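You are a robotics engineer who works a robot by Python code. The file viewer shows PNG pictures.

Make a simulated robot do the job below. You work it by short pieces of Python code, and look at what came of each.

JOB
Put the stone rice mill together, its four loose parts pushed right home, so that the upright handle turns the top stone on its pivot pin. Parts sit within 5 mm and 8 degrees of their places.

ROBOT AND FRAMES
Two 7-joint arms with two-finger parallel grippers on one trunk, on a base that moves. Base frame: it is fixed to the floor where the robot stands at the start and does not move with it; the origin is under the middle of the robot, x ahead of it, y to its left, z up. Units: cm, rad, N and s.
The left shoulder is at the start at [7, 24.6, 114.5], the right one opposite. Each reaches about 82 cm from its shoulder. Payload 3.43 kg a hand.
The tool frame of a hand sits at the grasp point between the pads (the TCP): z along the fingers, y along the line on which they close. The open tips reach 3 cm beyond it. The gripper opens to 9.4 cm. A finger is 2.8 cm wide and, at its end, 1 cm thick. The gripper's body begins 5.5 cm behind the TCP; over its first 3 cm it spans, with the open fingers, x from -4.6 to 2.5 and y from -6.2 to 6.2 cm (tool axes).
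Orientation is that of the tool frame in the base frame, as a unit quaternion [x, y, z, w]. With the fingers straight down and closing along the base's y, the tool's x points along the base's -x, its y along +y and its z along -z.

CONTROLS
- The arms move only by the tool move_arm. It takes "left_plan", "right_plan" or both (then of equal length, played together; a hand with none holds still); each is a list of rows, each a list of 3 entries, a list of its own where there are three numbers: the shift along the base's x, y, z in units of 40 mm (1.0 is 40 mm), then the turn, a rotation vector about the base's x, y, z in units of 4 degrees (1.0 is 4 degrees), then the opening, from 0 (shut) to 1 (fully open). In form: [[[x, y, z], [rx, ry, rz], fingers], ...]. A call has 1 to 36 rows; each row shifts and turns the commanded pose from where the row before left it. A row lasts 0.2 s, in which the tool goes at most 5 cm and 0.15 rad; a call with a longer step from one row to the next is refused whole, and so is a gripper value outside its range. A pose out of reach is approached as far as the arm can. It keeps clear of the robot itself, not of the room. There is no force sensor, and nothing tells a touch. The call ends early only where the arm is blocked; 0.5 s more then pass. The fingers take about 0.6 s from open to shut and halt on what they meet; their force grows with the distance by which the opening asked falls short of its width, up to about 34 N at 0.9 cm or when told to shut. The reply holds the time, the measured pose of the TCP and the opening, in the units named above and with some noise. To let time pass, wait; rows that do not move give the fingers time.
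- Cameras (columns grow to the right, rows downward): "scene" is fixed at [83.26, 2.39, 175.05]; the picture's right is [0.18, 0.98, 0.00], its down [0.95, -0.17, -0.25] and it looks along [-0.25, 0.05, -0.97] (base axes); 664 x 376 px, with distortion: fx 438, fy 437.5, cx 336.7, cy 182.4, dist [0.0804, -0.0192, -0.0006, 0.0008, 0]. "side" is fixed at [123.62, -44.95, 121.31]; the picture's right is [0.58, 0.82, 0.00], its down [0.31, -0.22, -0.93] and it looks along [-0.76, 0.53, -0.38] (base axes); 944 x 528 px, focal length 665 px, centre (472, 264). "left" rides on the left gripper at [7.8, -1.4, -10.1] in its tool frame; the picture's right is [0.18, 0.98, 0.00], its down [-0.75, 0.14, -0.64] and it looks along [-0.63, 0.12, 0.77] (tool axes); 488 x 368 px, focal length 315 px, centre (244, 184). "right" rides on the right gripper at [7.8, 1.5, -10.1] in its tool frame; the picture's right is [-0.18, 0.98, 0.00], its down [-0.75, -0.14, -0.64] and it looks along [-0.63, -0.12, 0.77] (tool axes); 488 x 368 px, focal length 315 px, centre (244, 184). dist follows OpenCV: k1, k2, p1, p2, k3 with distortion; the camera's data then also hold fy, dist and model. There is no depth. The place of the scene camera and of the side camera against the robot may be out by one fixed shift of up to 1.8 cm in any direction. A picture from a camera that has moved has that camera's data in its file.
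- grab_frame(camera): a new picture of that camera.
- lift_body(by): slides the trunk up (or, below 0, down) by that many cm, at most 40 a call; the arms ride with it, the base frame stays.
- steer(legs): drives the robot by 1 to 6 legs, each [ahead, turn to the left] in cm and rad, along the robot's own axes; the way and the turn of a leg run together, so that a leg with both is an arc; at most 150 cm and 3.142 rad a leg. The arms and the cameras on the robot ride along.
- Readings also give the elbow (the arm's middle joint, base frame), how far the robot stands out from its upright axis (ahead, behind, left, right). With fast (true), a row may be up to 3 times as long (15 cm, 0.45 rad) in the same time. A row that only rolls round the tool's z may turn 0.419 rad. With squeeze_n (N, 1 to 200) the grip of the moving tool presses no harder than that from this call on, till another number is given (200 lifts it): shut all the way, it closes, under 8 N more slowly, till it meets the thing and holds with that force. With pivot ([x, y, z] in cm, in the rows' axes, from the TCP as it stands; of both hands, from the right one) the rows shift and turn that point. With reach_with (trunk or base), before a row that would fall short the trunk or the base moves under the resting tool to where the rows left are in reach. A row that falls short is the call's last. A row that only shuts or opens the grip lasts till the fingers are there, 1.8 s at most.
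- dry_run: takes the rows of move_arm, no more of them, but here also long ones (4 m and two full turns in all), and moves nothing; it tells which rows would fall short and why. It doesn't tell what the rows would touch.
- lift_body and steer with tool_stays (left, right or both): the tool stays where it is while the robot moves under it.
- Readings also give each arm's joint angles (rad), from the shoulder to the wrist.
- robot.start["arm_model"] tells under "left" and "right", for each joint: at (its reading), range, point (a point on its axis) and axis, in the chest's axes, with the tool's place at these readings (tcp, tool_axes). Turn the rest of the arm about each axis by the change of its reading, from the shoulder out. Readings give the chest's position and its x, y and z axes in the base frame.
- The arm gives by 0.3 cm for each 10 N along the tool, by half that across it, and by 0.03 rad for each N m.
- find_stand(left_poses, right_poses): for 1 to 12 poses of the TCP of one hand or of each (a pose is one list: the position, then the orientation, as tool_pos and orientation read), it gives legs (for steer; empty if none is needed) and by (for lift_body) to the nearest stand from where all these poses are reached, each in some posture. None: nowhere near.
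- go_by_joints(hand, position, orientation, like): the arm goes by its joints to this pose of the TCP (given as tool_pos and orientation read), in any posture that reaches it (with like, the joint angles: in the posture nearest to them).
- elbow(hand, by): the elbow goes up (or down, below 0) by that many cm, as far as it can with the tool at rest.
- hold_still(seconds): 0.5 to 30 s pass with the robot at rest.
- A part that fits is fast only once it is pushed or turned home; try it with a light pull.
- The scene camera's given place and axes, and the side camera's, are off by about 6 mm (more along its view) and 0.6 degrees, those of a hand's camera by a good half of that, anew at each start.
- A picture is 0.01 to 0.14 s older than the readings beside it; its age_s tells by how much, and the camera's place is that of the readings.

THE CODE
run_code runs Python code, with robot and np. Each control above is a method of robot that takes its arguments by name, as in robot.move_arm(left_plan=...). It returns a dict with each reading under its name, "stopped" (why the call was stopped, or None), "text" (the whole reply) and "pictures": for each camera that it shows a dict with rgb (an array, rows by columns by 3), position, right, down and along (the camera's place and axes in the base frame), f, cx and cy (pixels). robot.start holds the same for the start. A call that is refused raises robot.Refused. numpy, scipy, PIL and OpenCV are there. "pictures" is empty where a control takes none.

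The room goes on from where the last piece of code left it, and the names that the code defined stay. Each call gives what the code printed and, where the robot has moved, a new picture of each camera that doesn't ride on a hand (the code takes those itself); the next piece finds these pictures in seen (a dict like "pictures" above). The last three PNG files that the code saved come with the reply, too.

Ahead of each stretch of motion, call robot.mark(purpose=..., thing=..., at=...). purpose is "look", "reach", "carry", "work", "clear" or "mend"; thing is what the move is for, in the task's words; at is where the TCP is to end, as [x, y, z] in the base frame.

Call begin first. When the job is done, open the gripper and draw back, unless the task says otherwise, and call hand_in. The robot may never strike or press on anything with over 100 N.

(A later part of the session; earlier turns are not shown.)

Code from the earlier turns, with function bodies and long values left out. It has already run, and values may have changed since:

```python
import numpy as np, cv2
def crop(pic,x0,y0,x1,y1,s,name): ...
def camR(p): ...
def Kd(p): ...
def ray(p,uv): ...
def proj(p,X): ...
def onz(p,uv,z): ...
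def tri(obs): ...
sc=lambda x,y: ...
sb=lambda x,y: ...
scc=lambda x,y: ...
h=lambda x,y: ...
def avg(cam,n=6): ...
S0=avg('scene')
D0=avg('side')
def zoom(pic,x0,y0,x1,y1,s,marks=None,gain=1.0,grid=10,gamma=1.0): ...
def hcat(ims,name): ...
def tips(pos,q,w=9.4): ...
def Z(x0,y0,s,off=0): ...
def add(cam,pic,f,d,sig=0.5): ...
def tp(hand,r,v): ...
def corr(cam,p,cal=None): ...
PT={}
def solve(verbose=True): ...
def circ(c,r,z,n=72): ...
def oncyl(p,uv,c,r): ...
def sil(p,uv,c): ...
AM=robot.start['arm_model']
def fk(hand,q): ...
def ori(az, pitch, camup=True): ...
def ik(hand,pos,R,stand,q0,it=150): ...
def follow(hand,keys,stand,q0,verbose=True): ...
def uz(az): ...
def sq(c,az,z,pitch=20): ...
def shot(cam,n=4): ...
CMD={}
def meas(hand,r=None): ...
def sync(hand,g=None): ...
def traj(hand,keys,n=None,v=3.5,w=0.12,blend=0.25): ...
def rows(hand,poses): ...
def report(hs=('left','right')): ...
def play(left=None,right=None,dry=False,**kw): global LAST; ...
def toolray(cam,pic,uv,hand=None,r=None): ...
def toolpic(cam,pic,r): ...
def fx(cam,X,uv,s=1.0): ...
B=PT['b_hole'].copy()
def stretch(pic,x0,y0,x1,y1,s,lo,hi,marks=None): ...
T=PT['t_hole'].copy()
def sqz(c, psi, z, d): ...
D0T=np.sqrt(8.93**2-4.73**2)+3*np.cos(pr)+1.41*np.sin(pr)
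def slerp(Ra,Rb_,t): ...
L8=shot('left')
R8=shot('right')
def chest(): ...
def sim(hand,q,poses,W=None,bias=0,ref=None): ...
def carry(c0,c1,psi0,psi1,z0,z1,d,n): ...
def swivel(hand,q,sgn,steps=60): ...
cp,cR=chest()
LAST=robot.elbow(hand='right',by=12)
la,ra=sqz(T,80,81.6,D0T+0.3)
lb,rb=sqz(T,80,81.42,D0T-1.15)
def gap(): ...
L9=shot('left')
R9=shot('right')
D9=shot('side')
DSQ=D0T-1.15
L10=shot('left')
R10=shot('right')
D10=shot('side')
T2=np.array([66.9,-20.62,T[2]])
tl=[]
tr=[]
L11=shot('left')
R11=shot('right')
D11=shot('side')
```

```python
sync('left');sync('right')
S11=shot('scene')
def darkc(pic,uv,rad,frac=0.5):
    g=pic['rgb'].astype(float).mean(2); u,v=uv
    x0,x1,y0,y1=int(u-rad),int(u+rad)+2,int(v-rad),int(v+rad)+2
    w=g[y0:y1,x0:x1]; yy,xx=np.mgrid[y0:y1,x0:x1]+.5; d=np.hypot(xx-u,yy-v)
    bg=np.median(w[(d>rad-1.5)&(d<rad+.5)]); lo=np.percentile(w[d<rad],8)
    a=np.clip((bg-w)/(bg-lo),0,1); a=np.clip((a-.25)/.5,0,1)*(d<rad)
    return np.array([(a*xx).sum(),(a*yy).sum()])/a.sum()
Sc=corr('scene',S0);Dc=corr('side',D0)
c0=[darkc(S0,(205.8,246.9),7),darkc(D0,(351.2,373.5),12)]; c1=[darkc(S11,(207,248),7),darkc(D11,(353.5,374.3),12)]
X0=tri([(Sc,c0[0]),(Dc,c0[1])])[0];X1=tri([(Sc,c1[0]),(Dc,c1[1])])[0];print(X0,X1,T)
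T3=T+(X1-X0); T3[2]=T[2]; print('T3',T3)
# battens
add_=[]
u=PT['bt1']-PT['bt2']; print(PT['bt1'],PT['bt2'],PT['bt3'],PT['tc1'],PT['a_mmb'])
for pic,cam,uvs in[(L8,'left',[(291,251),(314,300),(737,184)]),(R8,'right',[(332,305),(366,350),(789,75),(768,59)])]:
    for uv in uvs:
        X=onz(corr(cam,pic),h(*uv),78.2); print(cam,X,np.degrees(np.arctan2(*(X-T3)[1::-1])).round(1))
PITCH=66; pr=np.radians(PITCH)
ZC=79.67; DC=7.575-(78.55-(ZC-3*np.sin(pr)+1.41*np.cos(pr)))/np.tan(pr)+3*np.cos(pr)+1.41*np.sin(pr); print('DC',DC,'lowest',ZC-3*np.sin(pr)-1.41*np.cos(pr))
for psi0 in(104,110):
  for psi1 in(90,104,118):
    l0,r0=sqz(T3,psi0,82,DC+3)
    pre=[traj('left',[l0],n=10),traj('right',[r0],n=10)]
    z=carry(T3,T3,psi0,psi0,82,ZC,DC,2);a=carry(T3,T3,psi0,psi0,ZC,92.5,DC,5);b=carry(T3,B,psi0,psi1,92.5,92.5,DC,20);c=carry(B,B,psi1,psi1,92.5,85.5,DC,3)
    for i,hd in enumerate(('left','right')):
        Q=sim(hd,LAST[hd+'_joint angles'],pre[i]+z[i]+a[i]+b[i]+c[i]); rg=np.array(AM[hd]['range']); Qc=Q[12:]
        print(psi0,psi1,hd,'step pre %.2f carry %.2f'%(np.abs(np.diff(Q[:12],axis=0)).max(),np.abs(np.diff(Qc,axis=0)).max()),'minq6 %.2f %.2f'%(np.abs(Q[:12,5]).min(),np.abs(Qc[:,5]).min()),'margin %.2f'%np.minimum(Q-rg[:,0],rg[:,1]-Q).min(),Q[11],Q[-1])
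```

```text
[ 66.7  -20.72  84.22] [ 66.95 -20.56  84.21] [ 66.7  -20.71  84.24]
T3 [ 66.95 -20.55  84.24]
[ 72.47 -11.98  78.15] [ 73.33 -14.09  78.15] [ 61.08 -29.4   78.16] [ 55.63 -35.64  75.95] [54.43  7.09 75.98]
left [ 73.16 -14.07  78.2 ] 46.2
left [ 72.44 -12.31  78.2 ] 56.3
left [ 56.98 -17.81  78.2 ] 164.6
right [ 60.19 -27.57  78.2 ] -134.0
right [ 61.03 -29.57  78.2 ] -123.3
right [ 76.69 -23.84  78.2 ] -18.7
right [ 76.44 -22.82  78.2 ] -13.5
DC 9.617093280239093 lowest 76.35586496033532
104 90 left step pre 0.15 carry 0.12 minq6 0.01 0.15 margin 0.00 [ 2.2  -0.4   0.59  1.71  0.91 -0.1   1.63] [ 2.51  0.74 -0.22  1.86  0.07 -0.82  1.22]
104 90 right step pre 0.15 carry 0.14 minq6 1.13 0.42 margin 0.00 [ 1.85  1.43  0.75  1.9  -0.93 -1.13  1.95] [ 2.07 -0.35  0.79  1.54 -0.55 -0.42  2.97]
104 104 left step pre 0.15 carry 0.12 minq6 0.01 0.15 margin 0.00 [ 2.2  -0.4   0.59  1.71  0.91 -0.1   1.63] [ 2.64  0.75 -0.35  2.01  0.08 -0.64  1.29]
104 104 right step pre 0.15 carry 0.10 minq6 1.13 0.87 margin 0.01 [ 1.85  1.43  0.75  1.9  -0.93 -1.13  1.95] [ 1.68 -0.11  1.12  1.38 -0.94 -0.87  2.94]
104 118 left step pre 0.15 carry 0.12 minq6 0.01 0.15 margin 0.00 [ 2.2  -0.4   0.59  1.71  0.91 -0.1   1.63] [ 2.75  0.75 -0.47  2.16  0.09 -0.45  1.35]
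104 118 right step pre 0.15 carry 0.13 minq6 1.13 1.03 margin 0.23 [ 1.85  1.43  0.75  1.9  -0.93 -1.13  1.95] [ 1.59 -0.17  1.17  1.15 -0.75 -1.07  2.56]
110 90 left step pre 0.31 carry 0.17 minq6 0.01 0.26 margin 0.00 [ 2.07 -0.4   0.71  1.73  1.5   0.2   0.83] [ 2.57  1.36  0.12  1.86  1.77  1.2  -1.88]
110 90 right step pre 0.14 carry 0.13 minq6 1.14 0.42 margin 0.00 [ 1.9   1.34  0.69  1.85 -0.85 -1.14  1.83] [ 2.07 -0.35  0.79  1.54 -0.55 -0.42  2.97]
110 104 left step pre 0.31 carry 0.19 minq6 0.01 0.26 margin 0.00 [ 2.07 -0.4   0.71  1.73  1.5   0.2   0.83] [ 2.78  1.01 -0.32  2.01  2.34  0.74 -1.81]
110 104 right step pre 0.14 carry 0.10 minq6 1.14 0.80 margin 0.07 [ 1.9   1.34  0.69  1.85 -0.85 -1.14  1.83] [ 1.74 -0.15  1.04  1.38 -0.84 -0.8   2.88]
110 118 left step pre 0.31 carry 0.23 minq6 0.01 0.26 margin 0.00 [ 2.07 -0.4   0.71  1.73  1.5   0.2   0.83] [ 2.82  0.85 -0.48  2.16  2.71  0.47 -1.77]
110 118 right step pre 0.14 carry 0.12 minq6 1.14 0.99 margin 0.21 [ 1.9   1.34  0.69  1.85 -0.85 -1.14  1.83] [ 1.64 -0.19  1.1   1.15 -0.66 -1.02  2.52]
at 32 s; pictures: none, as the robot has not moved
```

```python
def cradle(p,zlow=76.33):
    pr=np.radians(p); zc=zlow+3*np.sin(pr)+1.41*np.cos(pr); zi=zc-3*np.sin(pr)+1.41*np.cos(pr)
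    return zc,7.575-(78.5-zi)/np.tan(pr)+3*np.cos(pr)+1.41*np.sin(pr),78.5-zi
for PITCH in(56,62,68,76):
    ZC,DC,de=cradle(PITCH); print('pitch',PITCH,ZC,DC,de)
    psi0=110
    l0,r0=sqz(T3,psi0,82,DC+3)
    pre=[traj('left',[l0],n=10),traj('right',[r0],n=10)]
    z=carry(T3,T3,psi0,psi0,82,ZC,DC,2)
    for psi1 in(110,120):
        a=carry(T3,T3,psi0,psi0,ZC,92.5,DC,5);b=carry(T3,B,psi0,psi1,92.5,92.5,DC,20);c=carry(B,B,psi1,psi1,92.5,85.5,DC,3)
        for i,hd in enumerate(('left','right')):
            rg=np.array(AM[hd]['range'])
            Q0=sim(hd,LAST[hd+'_joint angles'],pre[i]); q=Q0[-1]
            cands=[q]
            if hd=='left':
                q_=q.copy(); q_[1]=max(q_[1],-0.38); cands+=swivel(hd,q_,-1,40)[10::10]
            for q in cands:
                Q=sim(hd,q,z[i]+a[i]+b[i]+c[i])
                print('  ',psi1,hd,'elb',cR.apply(fk(hd,q)[2][3])+cp,'step %.2f'%(np.abs(np.diff(Q[1:],axis=0)).max()),'minq6 %.2f'%(np.abs(Q[:,5]).min()),'margin %.2f'%np.minimum(Q-rg[:,0],rg[:,1]-Q).min(),Q[1],Q[-1])
```

```text
pitch 56 79.60557471155887 10.02148686634257 0.5930760122125065
   110 left elb [ 61.22  28.99 117.43] step 0.36 minq6 0.43 margin 0.00 [ 1.66 -0.01  0.94  1.82  0.73  0.57  0.87] [ 2.79  0.97 -0.47  2.    2.84  0.71 -2.21]
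   110 left elb [ 60.34  33.13 109.98] step 0.15 minq6 0.81 margin 0.07 [1.39 0.14 1.16 1.82 0.67 0.81 0.49] [ 1.8   1.79  0.98  2.    1.64  1.21 -1.64]
   110 left elb [ 57.29  35.15 102.24] step 0.13 minq6 1.04 margin 0.07 [1.1  0.22 1.42 1.82 0.52 1.05 0.17] [ 1.21  1.75  1.49  2.    1.79  1.09 -1.66]
   110 left elb [52.59 34.82 95.3 ] step 0.13 minq6 1.00 margin 0.07 [ 0.79  0.23  1.68  1.82  0.34  1.27 -0.13] [ 0.65  1.77  1.99  2.    1.93  1.   -1.69]
   110 left elb [46.7  32.21 89.82] step 0.19 minq6 0.93 margin 0.00 [ 0.49  0.16  1.94  1.82  0.12  1.46 -0.43] [ 0.4   1.8   2.21  2.    2.02  0.94 -1.72]
   110 right elb [ 47.43 -49.72 115.51] step 0.10 minq6 0.68 margin 0.31 [ 1.91  1.29  0.61  1.72 -0.53 -1.16  1.58] [ 1.72 -0.09  1.    1.35 -0.56 -0.68  2.42]
   120 left elb [ 61.22  28.99 117.43] step 0.36 minq6 0.43 margin 0.00 [ 1.66 -0.01  0.94  1.82  0.73  0.57  0.87] [ 2.96  0.98 -0.63  2.13  2.86  0.54 -2.05]
   120 left elb [ 60.34  33.13 109.98] step 0.15 minq6 0.81 margin 0.01 [1.39 0.14 1.16 1.82 0.67 0.81 0.49] [ 1.81  1.92  0.97  2.13  1.53  1.13 -1.41]
   120 left elb [ 57.29  35.15 102.24] step 0.12 minq6 0.94 margin 0.01 [1.1  0.22 1.42 1.82 0.52 1.05 0.17] [ 1.23  1.85  1.44  2.13  1.76  0.94 -1.43]
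   120 left elb [52.59 34.82 95.3 ] step 0.14 minq6 0.80 margin 0.01 [ 0.79  0.23  1.68  1.82  0.34  1.27 -0.13] [ 0.71  1.86  1.88  2.13  1.96  0.8  -1.48]
   120 left elb [46.7  32.21 89.82] step 0.21 minq6 0.75 margin 0.00 [ 0.49  0.16  1.94  1.82  0.12  1.46 -0.43] [ 0.5   1.89  2.05  2.13  2.06  0.75 -1.52]
   120 right elb [ 47.43 -49.72 115.51] step 0.12 minq6 0.87 margin 0.26 [ 1.91  1.29  0.61  1.72 -0.53 -1.16  1.58] [ 1.63 -0.14  1.05  1.14 -0.42 -0.92  2.21]
pitch 62 79.64079768210489 9.778496658664272 0.8460901929437767
   110 left elb [ 59.93  23.02 123.26] step 0.26 minq6 0.39 margin 0.00 [ 1.88 -0.23  0.81  1.77  1.05  0.4   0.94] [ 2.8   0.94 -0.43  2.05  2.66  0.64 -1.97]
   110 left elb [ 61.34  28.47 116.57] step 0.15 minq6 0.70 margin 0.09 [ 1.62 -0.03  1.01  1.77  0.93  0.7   0.59] [ 2.24  1.87  0.64  2.05  1.32  1.4  -1.54]
   110 left elb [ 60.33  32.13 108.71] step 0.13 minq6 0.98 margin 0.09 [1.35 0.11 1.24 1.77 0.74 0.98 0.31] [ 1.63  1.75  1.15  2.05  1.54  1.2  -1.51]
   110 left elb [ 57.21  33.5  101.06] step 0.11 minq6 1.11 margin 0.09 [1.05 0.17 1.49 1.77 0.52 1.24 0.04] [ 1.08  1.73  1.65  2.05  1.65  1.11 -1.52]
   110 left elb [52.53 32.65 94.43] step 0.13 minq6 1.00 margin 0.09 [ 0.76  0.16  1.74  1.77  0.28  1.46 -0.24] [ 0.49  1.77  2.18  2.05  1.79  1.   -1.54]
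   110 right elb [ 46.57 -50.05 115.17] step 0.10 minq6 0.80 margin 0.27 [ 1.91  1.33  0.65  1.8  -0.72 -1.14  1.73] [ 1.71 -0.13  1.04  1.32 -0.7  -0.8   2.61]
   120 left elb [ 59.93  23.02 123.26] step 0.27 minq6 0.34 margin 0.00 [ 1.88 -0.23  0.81  1.77  1.05  0.4   0.94] [ 2.86  0.88 -0.54  2.16  2.85  0.47 -1.92]
   120 left elb [ 61.34  28.47 116.57] step 0.16 minq6 0.70 margin 0.02 [ 1.62 -0.03  1.01  1.77  0.93  0.7   0.59] [ 2.23  2.03  0.68  2.16  1.18  1.41 -1.35]
   120 left elb [ 60.33  32.13 108.71] step 0.12 minq6 0.98 margin 0.02 [1.35 0.11 1.24 1.77 0.74 0.98 0.31] [ 1.64  1.85  1.13  2.16  1.45  1.12 -1.28]
   120 left elb [ 57.21  33.5  101.06] step 0.11 minq6 0.97 margin 0.02 [1.05 0.17 1.49 1.77 0.52 1.24 0.04] [ 1.09  1.82  1.6   2.16  1.62  0.97 -1.27]
   120 left elb [52.53 32.65 94.43] step 0.15 minq6 0.81 margin 0.02 [ 0.76  0.16  1.74  1.77  0.28  1.46 -0.24] [ 0.52  1.87  2.08  2.16  1.81  0.81 -1.3 ]
   120 right elb [ 46.57 -50.05 115.17] step 0.12 minq6 0.95 margin 0.22 [ 1.91  1.33  0.65  1.8  -0.72 -1.14  1.73] [ 1.63 -0.18  1.09  1.12 -0.56 -1.    2.37]
pitch 68 79.63974686041679 9.556221609597058 1.1136094065671358
   110 left elb [ 53.37  15.13 131.24] step 0.16 minq6 0.08 margin 0.00 [ 2.27 -0.4   0.61  1.74  1.   -0.08  1.7 ] [ 2.7   0.78 -0.39  2.08 -0.08 -0.55  1.47]
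   110 left elb [ 54.07  16.49 131.2 ] step 0.11 minq6 0.06 margin 0.00 [ 2.25 -0.4   0.61  1.74  0.73 -0.06  1.95] [ 2.73  0.81 -0.38  2.08 -0.16 -0.56  1.54]
   110 left elb [ 54.28  16.79 131.09] step 0.09 minq6 0.05 margin 0.00 [ 2.24 -0.4   0.62  1.73  0.33 -0.05  2.33] [ 2.76  0.87 -0.38  2.08 -0.3  -0.58  1.66]
   110 left elb [ 54.43  17.   131.02] step 0.13 minq6 0.05 margin 0.00 [ 2.22 -0.4   0.63  1.73 -0.09 -0.05  2.73] [ 2.78  0.91 -0.38  2.08 -0.37 -0.6   1.72]
   110 right elb [ 46.03 -50.25 114.91] step 0.11 minq6 0.94 margin 0.18 [ 1.89  1.34  0.7   1.87 -0.91 -1.14  1.89] [ 1.69 -0.17  1.08  1.27 -0.79 -0.94  2.76]
   120 left elb [ 53.37  15.13 131.24] step 0.16 minq6 0.08 margin 0.00 [ 2.27 -0.4   0.61  1.74  1.   -0.08  1.7 ] [ 2.76  0.75 -0.46  2.19 -0.04 -0.4   1.5 ]
   120 left elb [ 54.07  16.49 131.2 ] step 0.11 minq6 0.06 margin 0.00 [ 2.25 -0.4   0.61  1.74  0.73 -0.06  1.95] [ 2.77  0.76 -0.46  2.19 -0.09 -0.41  1.54]
   120 left elb [ 54.28  16.79 131.09] step 0.10 minq6 0.05 margin 0.00 [ 2.24 -0.4   0.62  1.73  0.33 -0.05  2.33] [ 2.8   0.79 -0.47  2.19 -0.19 -0.42  1.63]
   120 left elb [ 54.43  17.   131.02] step 0.15 minq6 0.05 margin 0.00 [ 2.22 -0.4   0.63  1.73 -0.09 -0.05  2.73] [ 2.81  0.81 -0.47  2.19 -0.25 -0.42  1.69]
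   120 right elb [ 46.03 -50.25 114.91] step 0.13 minq6 1.04 margin 0.18 [ 1.89  1.34  0.7   1.87 -0.91 -1.14  1.89] [ 1.63 -0.22  1.12  1.1  -0.67 -1.09  2.51]
pitch 76 79.58199705162352 9.297937381346856 1.4877802544089462
   110 left elb [ 51.7   15.02 133.07] step 0.16 minq6 0.26 margin 0.00 [ 2.29 -0.4   0.61  1.66  0.17 -0.26  2.67] [ 2.73  0.83 -0.31  2.12 -0.61 -0.57  2.01]
   110 left elb [ 53.27  17.6  132.77] step 0.09 minq6 0.28 margin 0.00 [ 2.23 -0.4   0.63  1.64 -0.19 -0.28  2.98] [ 2.73  0.83 -0.31  2.12 -0.61 -0.57  2.01]
   110 right elb [ 45.79 -50.33 114.7 ] step 0.12 minq6 1.13 margin 0.03 [ 1.86  1.35  0.76  1.95 -1.12 -1.16  2.09] [ 1.67 -0.24  1.13  1.19 -0.85 -1.13  2.91]
   120 left elb [ 51.7   15.02 133.07] step 0.16 minq6 0.26 margin 0.00 [ 2.29 -0.4   0.61  1.66  0.17 -0.26  2.67] [ 2.75  0.73 -0.37  2.21 -0.54 -0.42  2.06]
   120 left elb [ 53.27  17.6  132.77] step 0.10 minq6 0.28 margin 0.00 [ 2.23 -0.4   0.63  1.64 -0.19 -0.28  2.98] [ 2.75  0.73 -0.37  2.21 -0.54 -0.42  2.06]
   120 right elb [ 45.79 -50.33 114.7 ] step 0.14 minq6 1.16 margin 0.12 [ 1.86  1.35  0.76  1.95 -1.12 -1.16  2.09] [ 1.61 -0.29  1.15  1.04 -0.77 -1.24  2.67]
at 32 s; pictures: none, as the robot has not moved
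```

```python
PITCH=64; ZC,DC,de=cradle(PITCH,76.3); print(ZC,DC,de)
def carry2(c0,c1,psi0,psi1,z0,z1,d,ss,bow=0):
    L=[];Rr=[]
    for s in ss:
        l,r=sqz(c0+(c1-c0)*s+np.array([bow*4*s*(1-s),0,0]),psi0+(psi1-psi0)*s,z0+(z1-z0)*s,d);L.append(l);Rr.append(r)
    return L,Rr
def orbit(keys,n):
    # keys: (psi,pitch,z,d) for both hands about T3
    K=np.array(keys,float); u=np.linspace(0,1,len(K)); 
    from scipy.interpolate import PchipInterpolator
    f=PchipInterpolator(u,K); L=[];Rr=[]
    for s in np.linspace(0,1,n+1)[1:]:
        psi,p,z,d=f(s)
        L.append((np.r_[T3[:2],z]+uz(psi)*d,ori(psi+180,p),1.0));Rr.append((np.r_[T3[:2],z]-uz(psi)*d,ori(psi,p),1.0))
    return L,Rr
variants={'together':[(80,22,81.1,10.9),(88,32,82.6,13),(100,47,83,13),(110,64,81.5,DC+2.2)],
 'yawfirst':[(80,22,81.1,10.9),(95,24,82.6,13),(110,38,83,13),(110,64,81.5,DC+2.2)]}
z=carry(T3,T3,110,110,81.5,ZC,DC,2);a=carry(T3,T3,110,110,ZC,92.5,DC,5);b=carry2(T3,B,110,110,92.5,92.5,DC,np.linspace(0,1,21)[1:],3);c=carry(B,B,110,110,92.5,85.5,DC,3)
rg=np.array(AM['left']['range'])
sw=swivel('left',LAST['left_joint angles'],-1,24)
for name,k in variants.items():
    pre=orbit(k,12)
    for q0 in sw[::4]:
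        Q0=sim('left',q0,pre[0]); Q=sim('left',Q0[-1],z[0]+a[0]+b[0]+c[0])
        print(name,'elb0',cR.apply(fk('left',q0)[2][3])+cp,'elb1',cR.apply(fk('left',Q0[-1])[2][3])+cp,'pre step %.2f minq6 %.2f'%(np.abs(np.diff(Q0,axis=0)).max(),np.abs(Q0[:,5]).min()),'| step %.2f'%(np.abs(np.diff(Q[1:],axis=0)).max()),'minq6 %.2f'%(np.abs(Q[:,5]).min()),'margin %.2f'%np.minimum(Q-rg[:,0],rg[:,1]-Q).min(),Q[-1])
```

```text
79.6144854558701 9.687339612380539 0.9637933660548157
together elb0 [ 60.96  30.12 110.37] elb1 [ 60.36  22.94 121.77] pre step 0.15 minq6 0.01 | step 0.30 minq6 0.49 margin 0.14 [ 2.51  2.01  0.48  2.06  1.09  1.6  -1.58]
together elb0 [ 60.54  31.23 108.94] elb1 [ 58.09  18.46 125.62] pre step 0.25 minq6 0.01 | step 0.24 minq6 0.20 margin 0.00 [ 2.81  0.95 -0.42  2.06  2.56  0.63 -1.86]
together elb0 [ 60.05  32.16 107.53] elb1 [ 56.13  15.51 127.35] pre step 0.21 minq6 0.01 | step 0.19 minq6 0.02 margin 0.00 [ 2.64  0.69 -0.43  2.06  0.34 -0.6   1.1 ]
together elb0 [ 59.48  32.93 106.11] elb1 [ 55.65  15.26 128.  ] pre step 0.17 minq6 0.01 | step 0.12 minq6 0.01 margin 0.00 [ 2.66  0.73 -0.42  2.06  0.24 -0.59  1.18]
together elb0 [ 58.83  33.56 104.67] elb1 [ 55.41  15.26 128.39] pre step 0.15 minq6 0.01 | step 0.11 minq6 0.01 margin 0.00 [ 2.7   0.79 -0.42  2.06  0.08 -0.59  1.31]
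together elb0 [ 58.08  34.06 103.18] elb1 [ 55.24  15.26 128.67] pre step 0.13 minq6 0.01 | step 0.10 minq6 0.01 margin 0.00 [ 2.75  0.87 -0.42  2.06 -0.08 -0.6   1.45]
together elb0 [ 57.21  34.43 101.6 ] elb1 [ 55.09  15.25 128.92] pre step 0.14 minq6 0.01 | step 0.09 minq6 0.01 margin 0.00 [ 2.78  0.91 -0.42  2.06 -0.18 -0.62  1.53]
yawfirst elb0 [ 60.96  30.12 110.37] elb1 [ 59.95  31.3  106.54] pre step 0.25 minq6 0.09 | step 0.11 minq6 1.09 margin 0.20 [ 1.47  1.73  1.3   2.06  1.52  1.19 -1.47]
yawfirst elb0 [ 60.54  31.23 108.94] elb1 [ 60.99  30.04 110.52] pre step 0.23 minq6 0.08 | step 0.12 minq6 0.95 margin 0.20 [ 1.75  1.75  1.05  2.06  1.46  1.24 -1.48]
yawfirst elb0 [ 60.05  32.16 107.53] elb1 [ 61.45  27.96 114.94] pre step 0.22 minq6 0.07 | step 0.12 minq6 0.78 margin 0.20 [ 2.08  1.81  0.77  2.06  1.36  1.33 -1.49]
yawfirst elb0 [ 59.48  32.93 106.11] elb1 [ 60.94  24.63 119.84] pre step 0.33 minq6 0.07 | step 0.17 minq6 0.58 margin 0.20 [ 2.43  1.95  0.52  2.06  1.17  1.53 -1.55]
yawfirst elb0 [ 58.83  33.56 104.67] elb1 [ 58.62  19.37 124.96] pre step 0.46 minq6 0.07 | step 0.27 minq6 0.28 margin 0.00 [ 2.81  0.95 -0.42  2.06  2.56  0.63 -1.86]
yawfirst elb0 [ 58.08  34.06 103.18] elb1 [ 56.03  15.37 127.41] pre step 0.38 minq6 0.08 | step 0.17 minq6 0.02 margin 0.00 [ 2.64  0.69 -0.43  2.06  0.34 -0.6   1.11]
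yawfirst elb0 [ 57.21  34.43 101.6 ] elb1 [ 55.56  15.26 128.15] pre step 0.28 minq6 0.08 | step 0.11 minq6 0.01 margin 0.00 [ 2.68  0.75 -0.42  2.06  0.2  -0.59  1.22]
at 32 s; pictures: none, as the robot has not moved
```

```python
print('white thing',tri([(Sc,(154,367)),(Dc,(429,451))]))
kl=[(80,22,81.1,10.9),(83,22,82.0,12.5),(97,25,82.7,13),(110,38,83,13),(110,52,82.6,12.6),(110,64,81.5,DC+2.2)]
kr=[(80,22,81.1,10.9),(82,26,82.0,12.5),(88,36,82.7,13),(96,47,83,13),(105,57,82.6,12.6),(110,64,81.5,DC+2.2)]
tl=orbit(kl,14)[0]; tr=orbit(kr,14)[1]
Q0=sim('left',LAST['left_joint angles'],tl); print(Q0[-1],np.abs(np.diff(Q0,axis=0)).max())
robot.mark(purpose='mend',thing='top stone',at=sqz(T3,110,ZC,DC)[0][0].tolist())
play(left=tl,right=tr,dry=True)
play(left=tl,right=tr)
L12=shot('left');R12=shot('right');D12=shot('side')
m=np.vstack([circ(T3,8.93,83.35),circ(T3,8.05,T[2]),circ(T3,8.93,78.5)])
zoom(L12,0,0,488,368,2,proj(corr('left',L12),m),grid=50).save('a.png');zoom(R12,0,0,488,368,2,proj(corr('right',R12),m),grid=50).save('b.png')
```

```text
white thing (array([ 88.14, -27.09,  91.94]), [2.6, 2.6])
[1.32 0.19 1.31 1.86 0.71 1.11 0.23] 0.30832997174719357
14 rows: every row is in reach
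left at [62.94 -9.35 81.42] err [ 0.05  0.03 -0.08] rot err deg [0.01 0.09 0.29] w 9.39 q [1.297, 0.185, 1.328, 1.854, 0.689, 1.136, 0.213] elbow [59.62, 30.97, 105.97]
right at [ 71.27 -31.85  81.69] err [ 0.25 -0.13  0.19] rot err deg [-0.51 -0.19 -0.38] w 9.39 q [1.883, 1.395, 0.771, 1.791, -0.773, -1.264, 1.808] elbow [46.4, -50.1, 114.74]
t 35.2 stopped None chest [27.47, 1.15, 114.57]
at 35 s; pictures: scene, side, a.png, b.png
```

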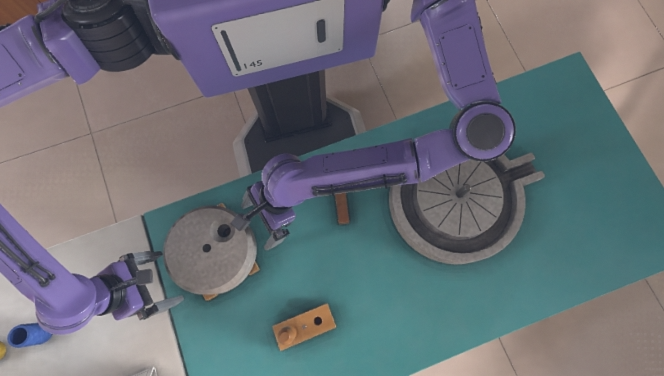

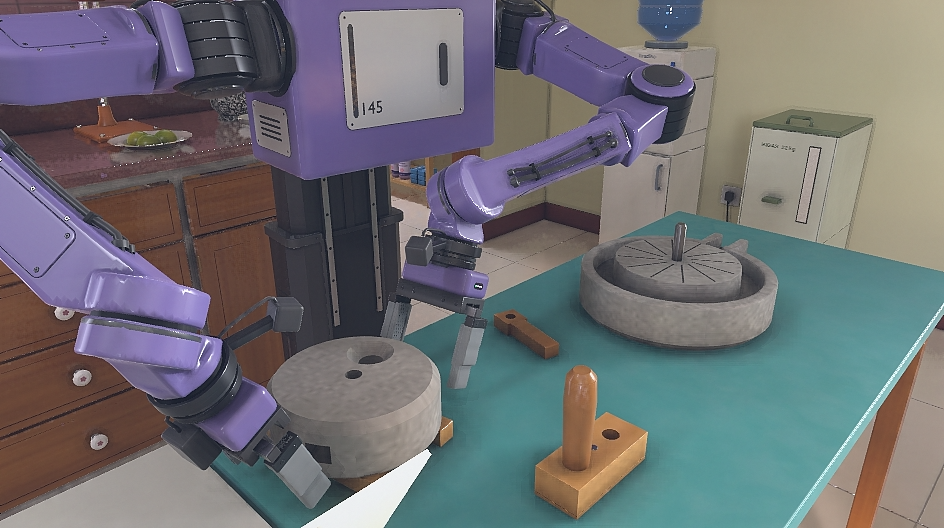

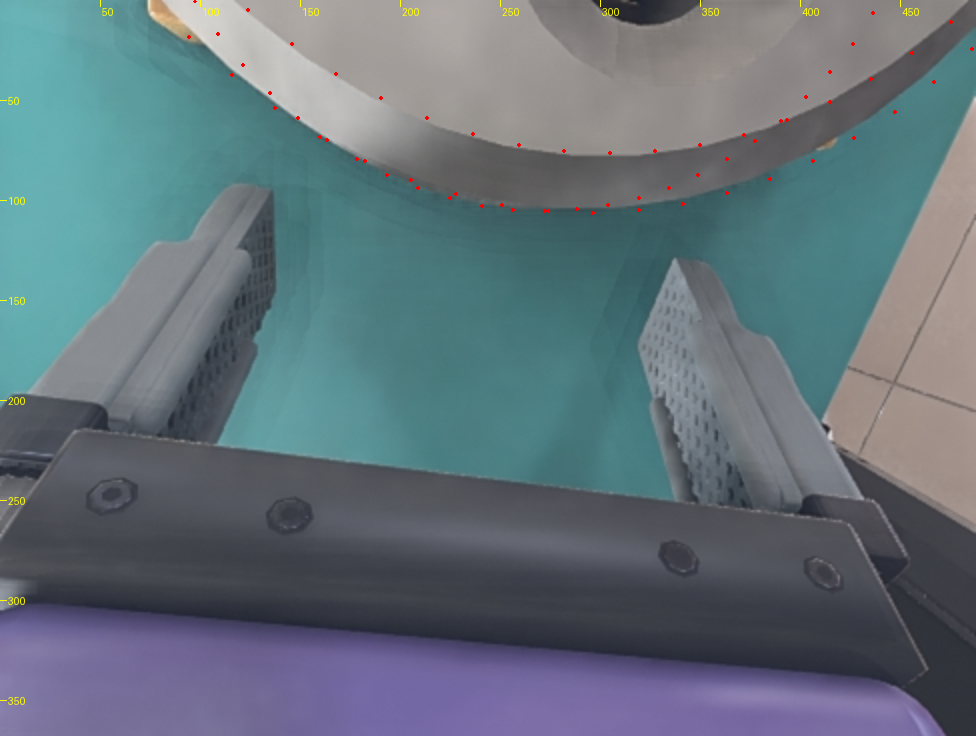

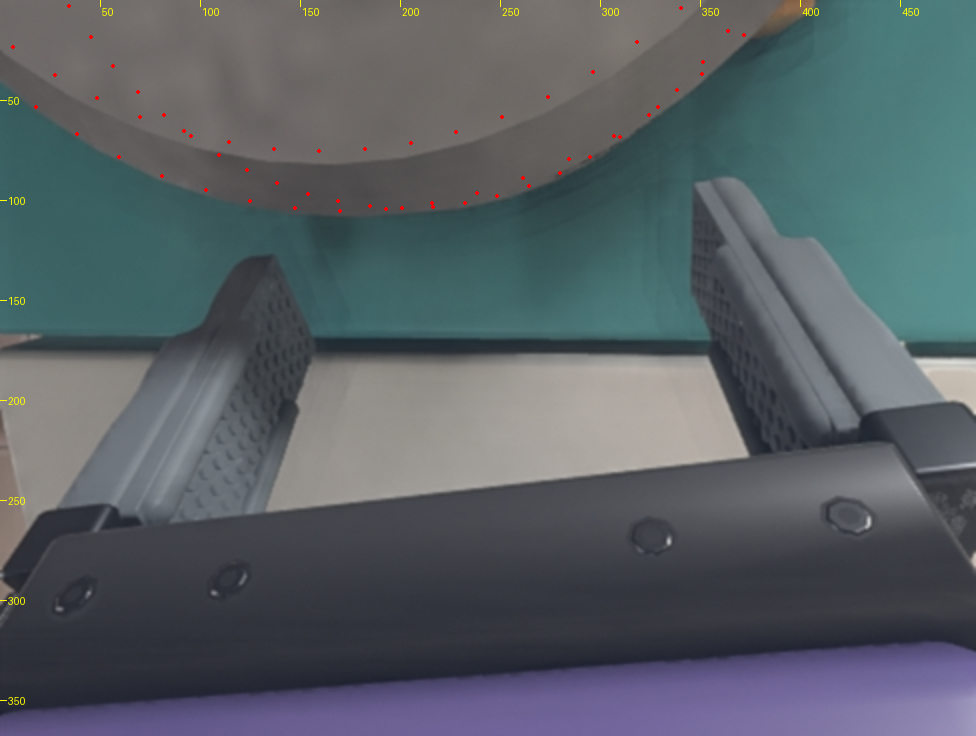

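```python
sync('right'); CMD['left'][0]=CMD['left'][0]+[0.05,0.03,-0.08]; CMD['left'][1]=meas('left')[1]
robot.mark(purpose='reach',thing='top stone',at=sqz(T3,110,ZC,DC)[0][0].tolist())
tl=[];tr=[]
for z,d in [(81.2,DC+2.0),(80.5,DC+1.5),(79.85,DC+1.0),(ZC,DC+0.55),(ZC,DC+0.2),(ZC-.03,DC-0.1),(ZC-.09,DC-0.35),(ZC-.13,DC-0.55),(ZC-.15,DC-0.62)]:
    l,r=sqz(T3,110,z,d); tl.append(l);tr.append(r)
play(left=tl,right=tr); gap()
L13=shot('left');R13=shot('right');D13=shot('side')
hcat([zoom(L13,60,40,420,240,2,grid=50),zoom(R13,60,40,420,240,2,grid=50)],'a.png'); zoom(D13,220,300,520,525,4).save('b.png')
```

```text
left at [ 63.7  -11.53  79.38] err [-0.15  0.5  -0.08] rot err deg [ 0.75  0.19 -0.2 ] w 9.39 q [1.262, 0.101, 1.314, 1.73, 0.707, 1.11, 0.183] elbow [59.92, 28.88, 105.13]
right at [ 70.38 -29.81  79.24] err [ 0.33 -0.74 -0.22] rot err deg [-0.75 -0.19 -0.2 ] w 9.39 q [1.836, 1.344, 0.742, 1.815, -0.817, -1.145, 1.798] elbow [47.8, -49.45, 114.53]
t 37.3 stopped None chest [27.43, 1.06, 114.6]
half gap 9.73 cmd 9.07 contact mid [ 67.04 -20.67  77.2 ] contact half gap 7.18 z 77.27 77.13
at 37 s; pictures: scene, side, a.png, b.png
```

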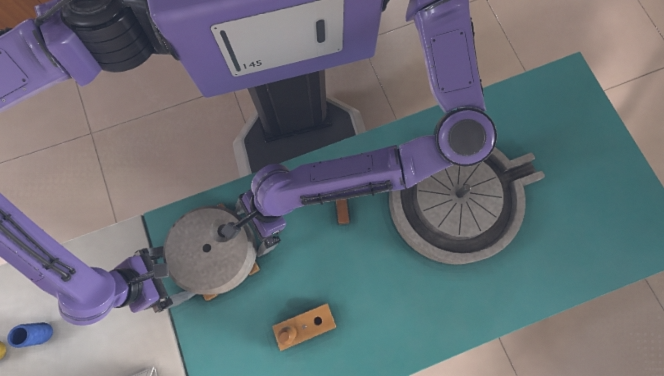

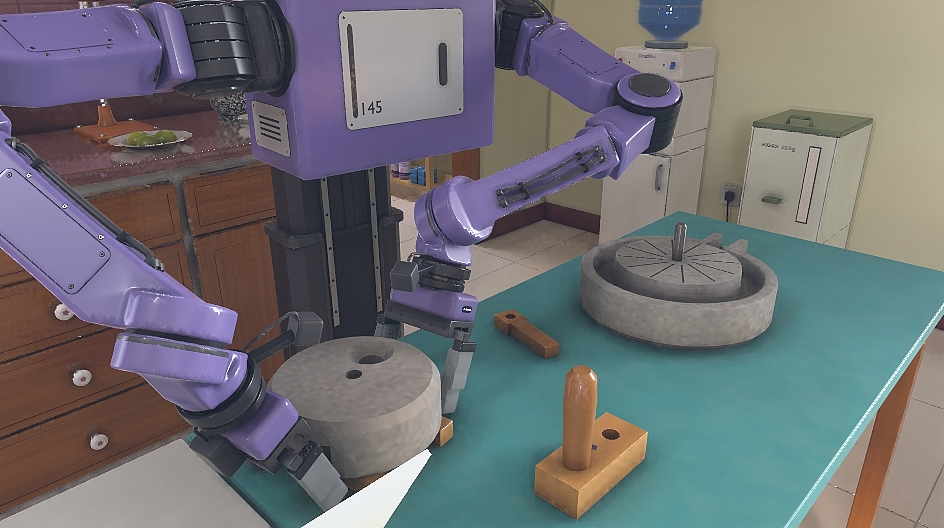

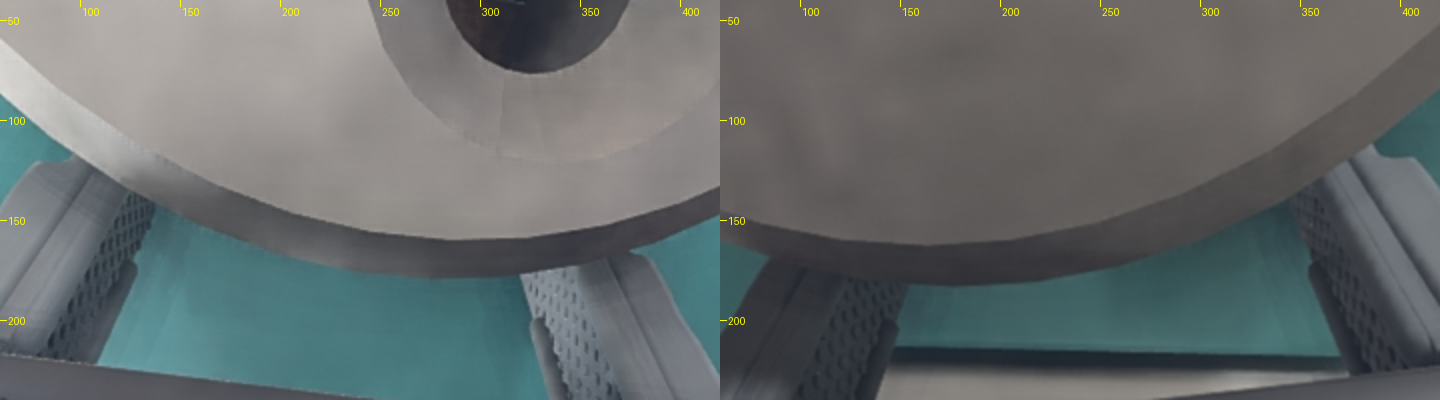

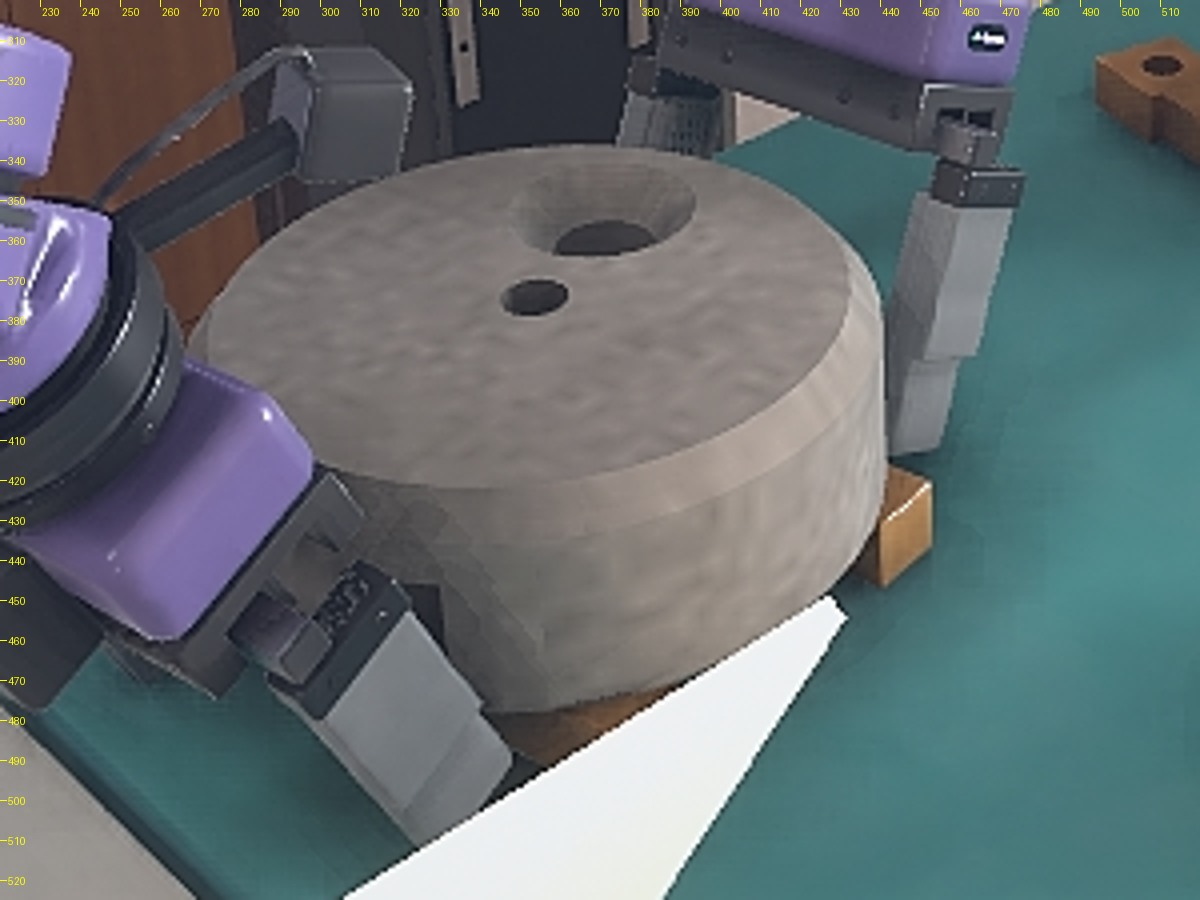

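```python
DSQ=DC-0.62
robot.mark(purpose='carry',thing='top stone',at=sqz(B,110,86.2,DC)[0][0].tolist())
tl=[];tr=[]
for z in ZC-.15+3.0*np.array([.05,.17,.37,.62,.83,.95,1]):
    l,r=sqz(T3,110,z,DSQ); tl.append(l);tr.append(r)
play(left=tl,right=tr); gap()
L14=shot('left');R14=shot('right');D14=shot('side');S14=shot('scene')
hcat([zoom(L14,60,40,420,240,2,grid=50),zoom(R14,60,40,420,240,2,grid=50)],'a.png'); zoom(D14,220,280,520,525,4).save('b.png')
```

```text
left at [ 63.69 -11.51  81.43] err [-0.16  0.52 -1.03] rot err deg [ 2.1   1.11 -0.18] w 9.39 q [1.312, 0.096, 1.335, 1.759, 0.754, 1.166, 0.168] elbow [60.35, 28.75, 106.43]
right at [ 70.28 -29.69  81.62] err [ 0.23 -0.62 -0.84] rot err deg [-1.4   0.13 -0.27] w 9.39 q [1.916, 1.395, 0.738, 1.869, -0.831, -1.234, 1.888] elbow [46.68, -50.04, 114.75]
t 39.3 stopped None chest [27.86, 0.99, 114.56]
half gap 9.67 cmd 9.07 contact mid [ 66.96 -20.59  79.37] contact half gap 7.15 z 79.25 79.48
at 39 s; pictures: scene, side, a.png, b.png
```

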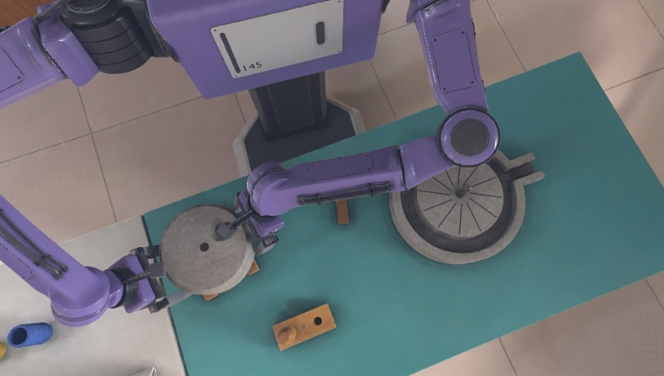

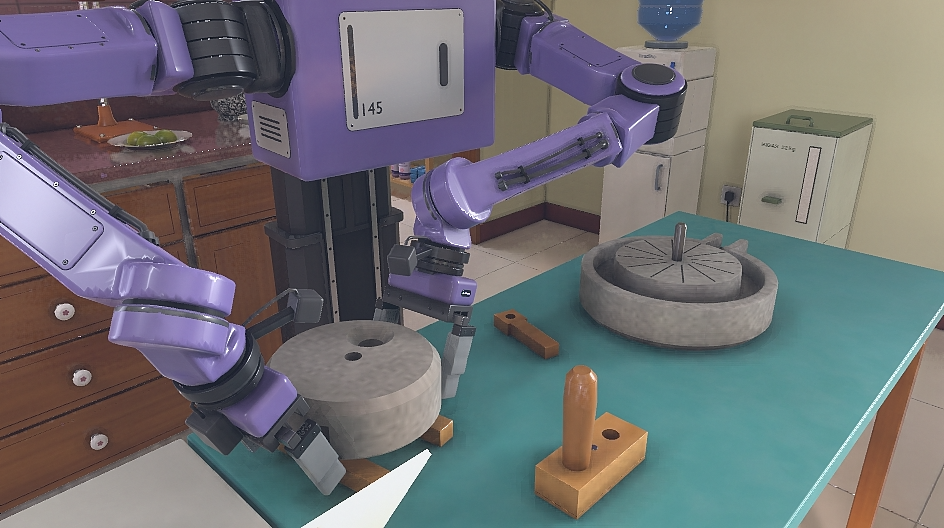

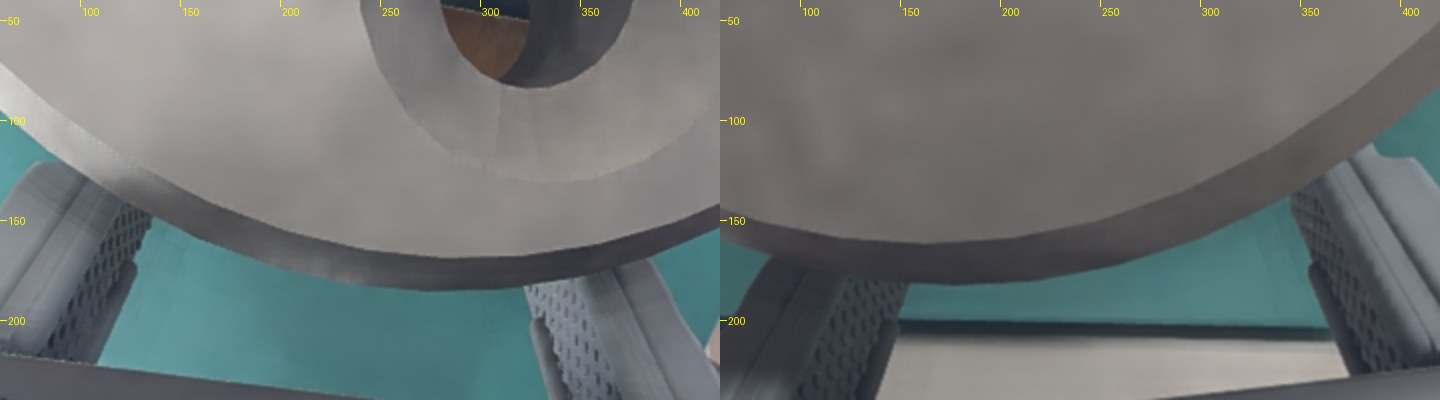

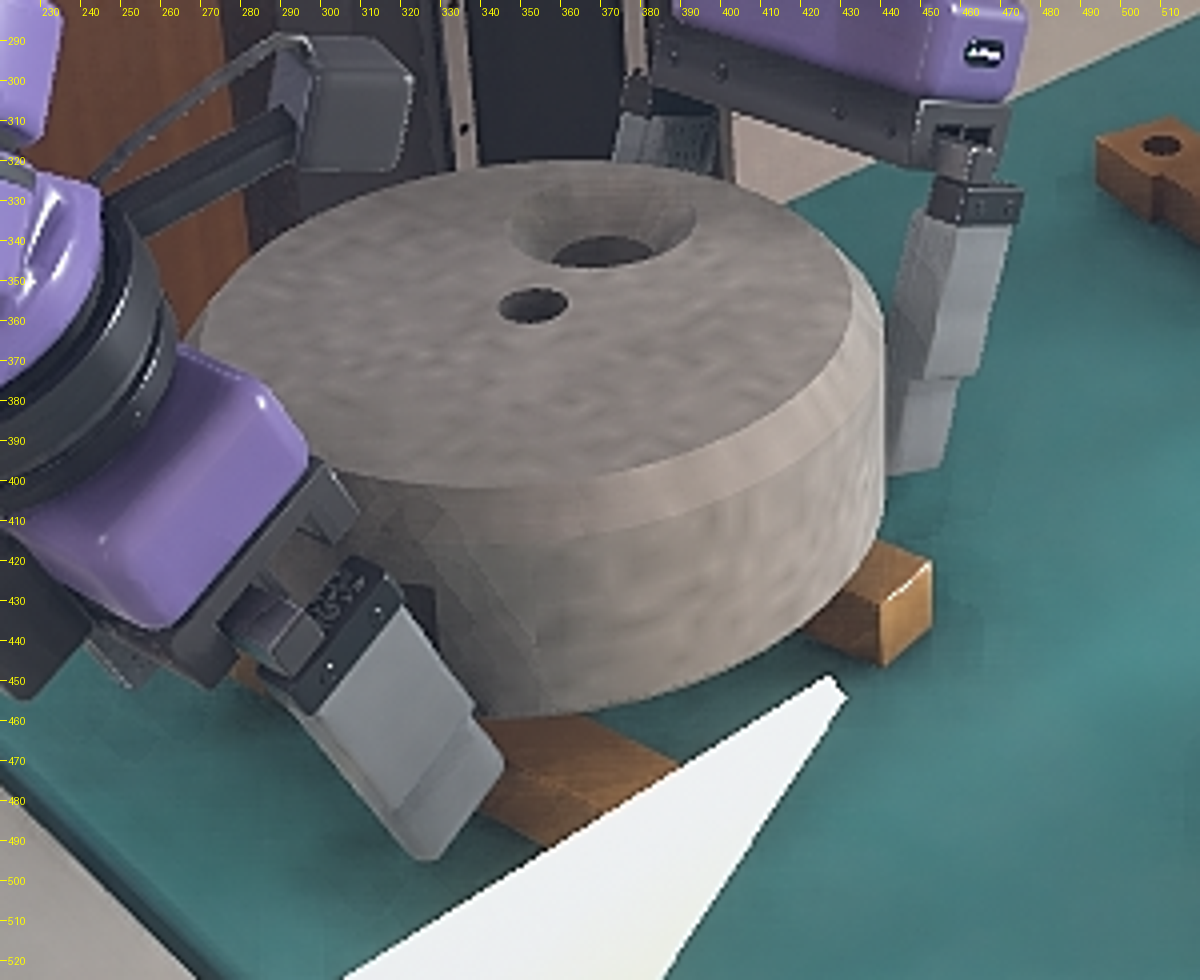

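```python
from scipy.interpolate import PchipInterpolator
def hole3(S,D,guess):
    a=darkc(S,proj(Sc,guess),7); b=darkc(D,proj(Dc,guess),12 if guess[1]<0 else 9)
    a=darkc(S,a,7); b=darkc(D,b,12 if guess[1]<0 else 9)
    return tri([(Sc,a),(Dc,b)])
print(hole3(S14,D14,np.array([66.95,-20.55,86.4])))
W=np.array([(66.95,-20.55,ZC+2.85),(67.3,-19,88),(68.6,-9,93.8),(69.2,3,94.6),(68.5,18,94.6),(66.2,29.3,94.4),(B[0],B[1],93.2)])
sW=np.r_[0,np.cumsum(np.linalg.norm(np.diff(W,axis=0),axis=1))]; fW=PchipInterpolator(sW,W); print(sW)
def prof(n,ramp):
    tt=np.arange(n)+.5; v=np.minimum(1,np.minimum(tt,n-tt)/ramp); return np.cumsum(v)/v.sum()
OFFL=np.array([0,0,0.3])
def seg(s0,s1,n,ramp=4,fade=False):
    L=[];Rr=[]
    for i,u in enumerate(prof(n,ramp)):
        c=fW(s0+(s1-s0)*u); l,r=sqz(c,110,c[2],DSQ)
        L.append((l[0]+OFFL*(min(1,(i+1)/6) if fade else 1),l[1],1.0));Rr.append(r)
    return L,Rr
a=seg(0,sW[3],26,fade=True); b=seg(sW[3],sW[-1],28)
for i,hd in enumerate(('left','right')):
    Q=sim(hd,LAST[hd+'_joint angles'],a[i]+b[i]); rg=np.array(AM[hd]['range'])
    print(hd,'step %.2f'%(np.abs(np.diff(Q,axis=0)).max()),'minq6 %.2f'%(np.abs(Q[:,5]).min()),'margin %.2f'%np.minimum(Q-rg[:,0],rg[:,1]-Q).min(),Q[25],Q[-1])
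play(left=(a[0]+b[0])[1::2],right=(a[1]+b[1])[1::2],dry=True)
```

```text
(array([ 67.  , -20.44,  86.34]), [0.04, 0.04])
[ 0.    5.76 17.39 29.43 44.45 55.98 59.51]
left step 0.05 minq6 1.15 margin 0.19 [ 1.54  0.97  1.52  2.29  1.15  1.25 -0.33] [ 1.53  1.8   1.49  2.15  1.49  1.43 -1.47]
right step 0.04 minq6 0.95 margin 0.26 [ 2.02  0.82  0.98  1.97 -0.68 -1.11  2.45] [ 1.86 -0.11  1.14  1.37 -0.64 -0.95  2.75]
27 rows: every row is in reach
at 39 s; pictures: scene, side
```

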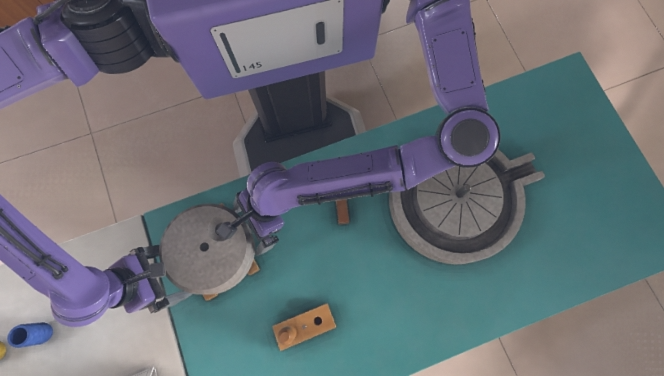

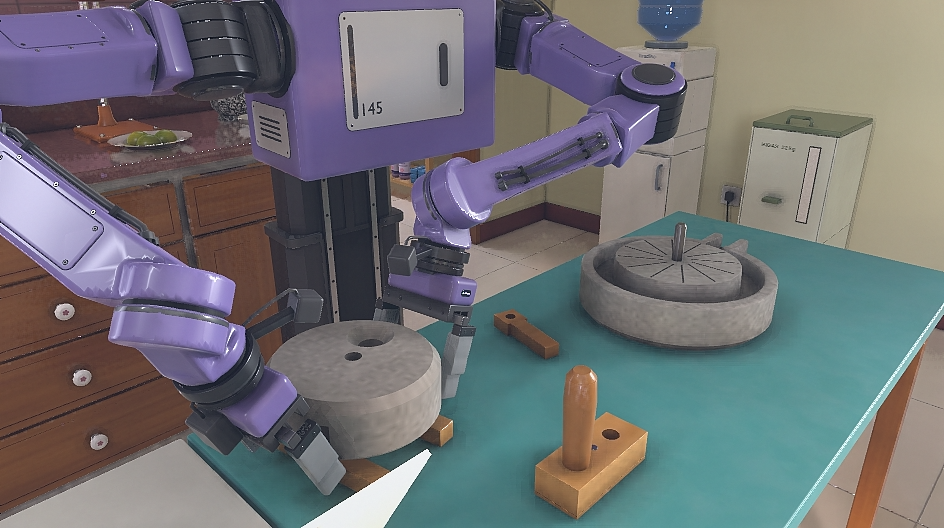

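```python
robot.mark(purpose='carry',thing='top stone',at=sqz(B,110,86.2,DC)[0][0].tolist())
play(left=a[0],right=a[1]); gap()
L15=shot('left');R15=shot('right');D15=shot('side');S15=shot('scene')
hcat([zoom(L15,60,40,420,240,2,grid=50),zoom(R15,60,40,420,240,2,grid=50)],'a.png')
pt=np.r_[B[:2],89.55]
m=np.vstack([circ(B,.78,88.9,16),circ(B,.48,89.55,12),circ(B,.78,B[2],16)])
hcat([zoom(D14,660,215,700,270,12,proj(Dc,m)),zoom(S14,445,175,485,210,14,proj(Sc,m))],'b.png')
```

```text
left at [66.1  12.18 94.17] err [ 0.    0.66 -0.73] rot err deg [1.7  0.91 0.35] w 9.39 q [1.536, 0.965, 1.51, 2.285, 1.134, 1.286, -0.34] elbow [48.91, 50.27, 113.45]
right at [72.84 -6.14 93.54] err [ 0.54 -0.62 -1.06] rot err deg [-1.85  0.38  0.15] w 9.39 q [1.995, 0.817, 0.986, 1.951, -0.696, -1.136, 2.456] elbow [58.44, -40.17, 121.75]
t 44.9 stopped None chest [27.92, 1.06, 114.54]
half gap 9.77 cmd 9.07 contact mid [69.45  3.02 91.7 ] contact half gap 7.25 z 92.01 91.39
at 45 s; pictures: scene, side, a.png, b.png
```

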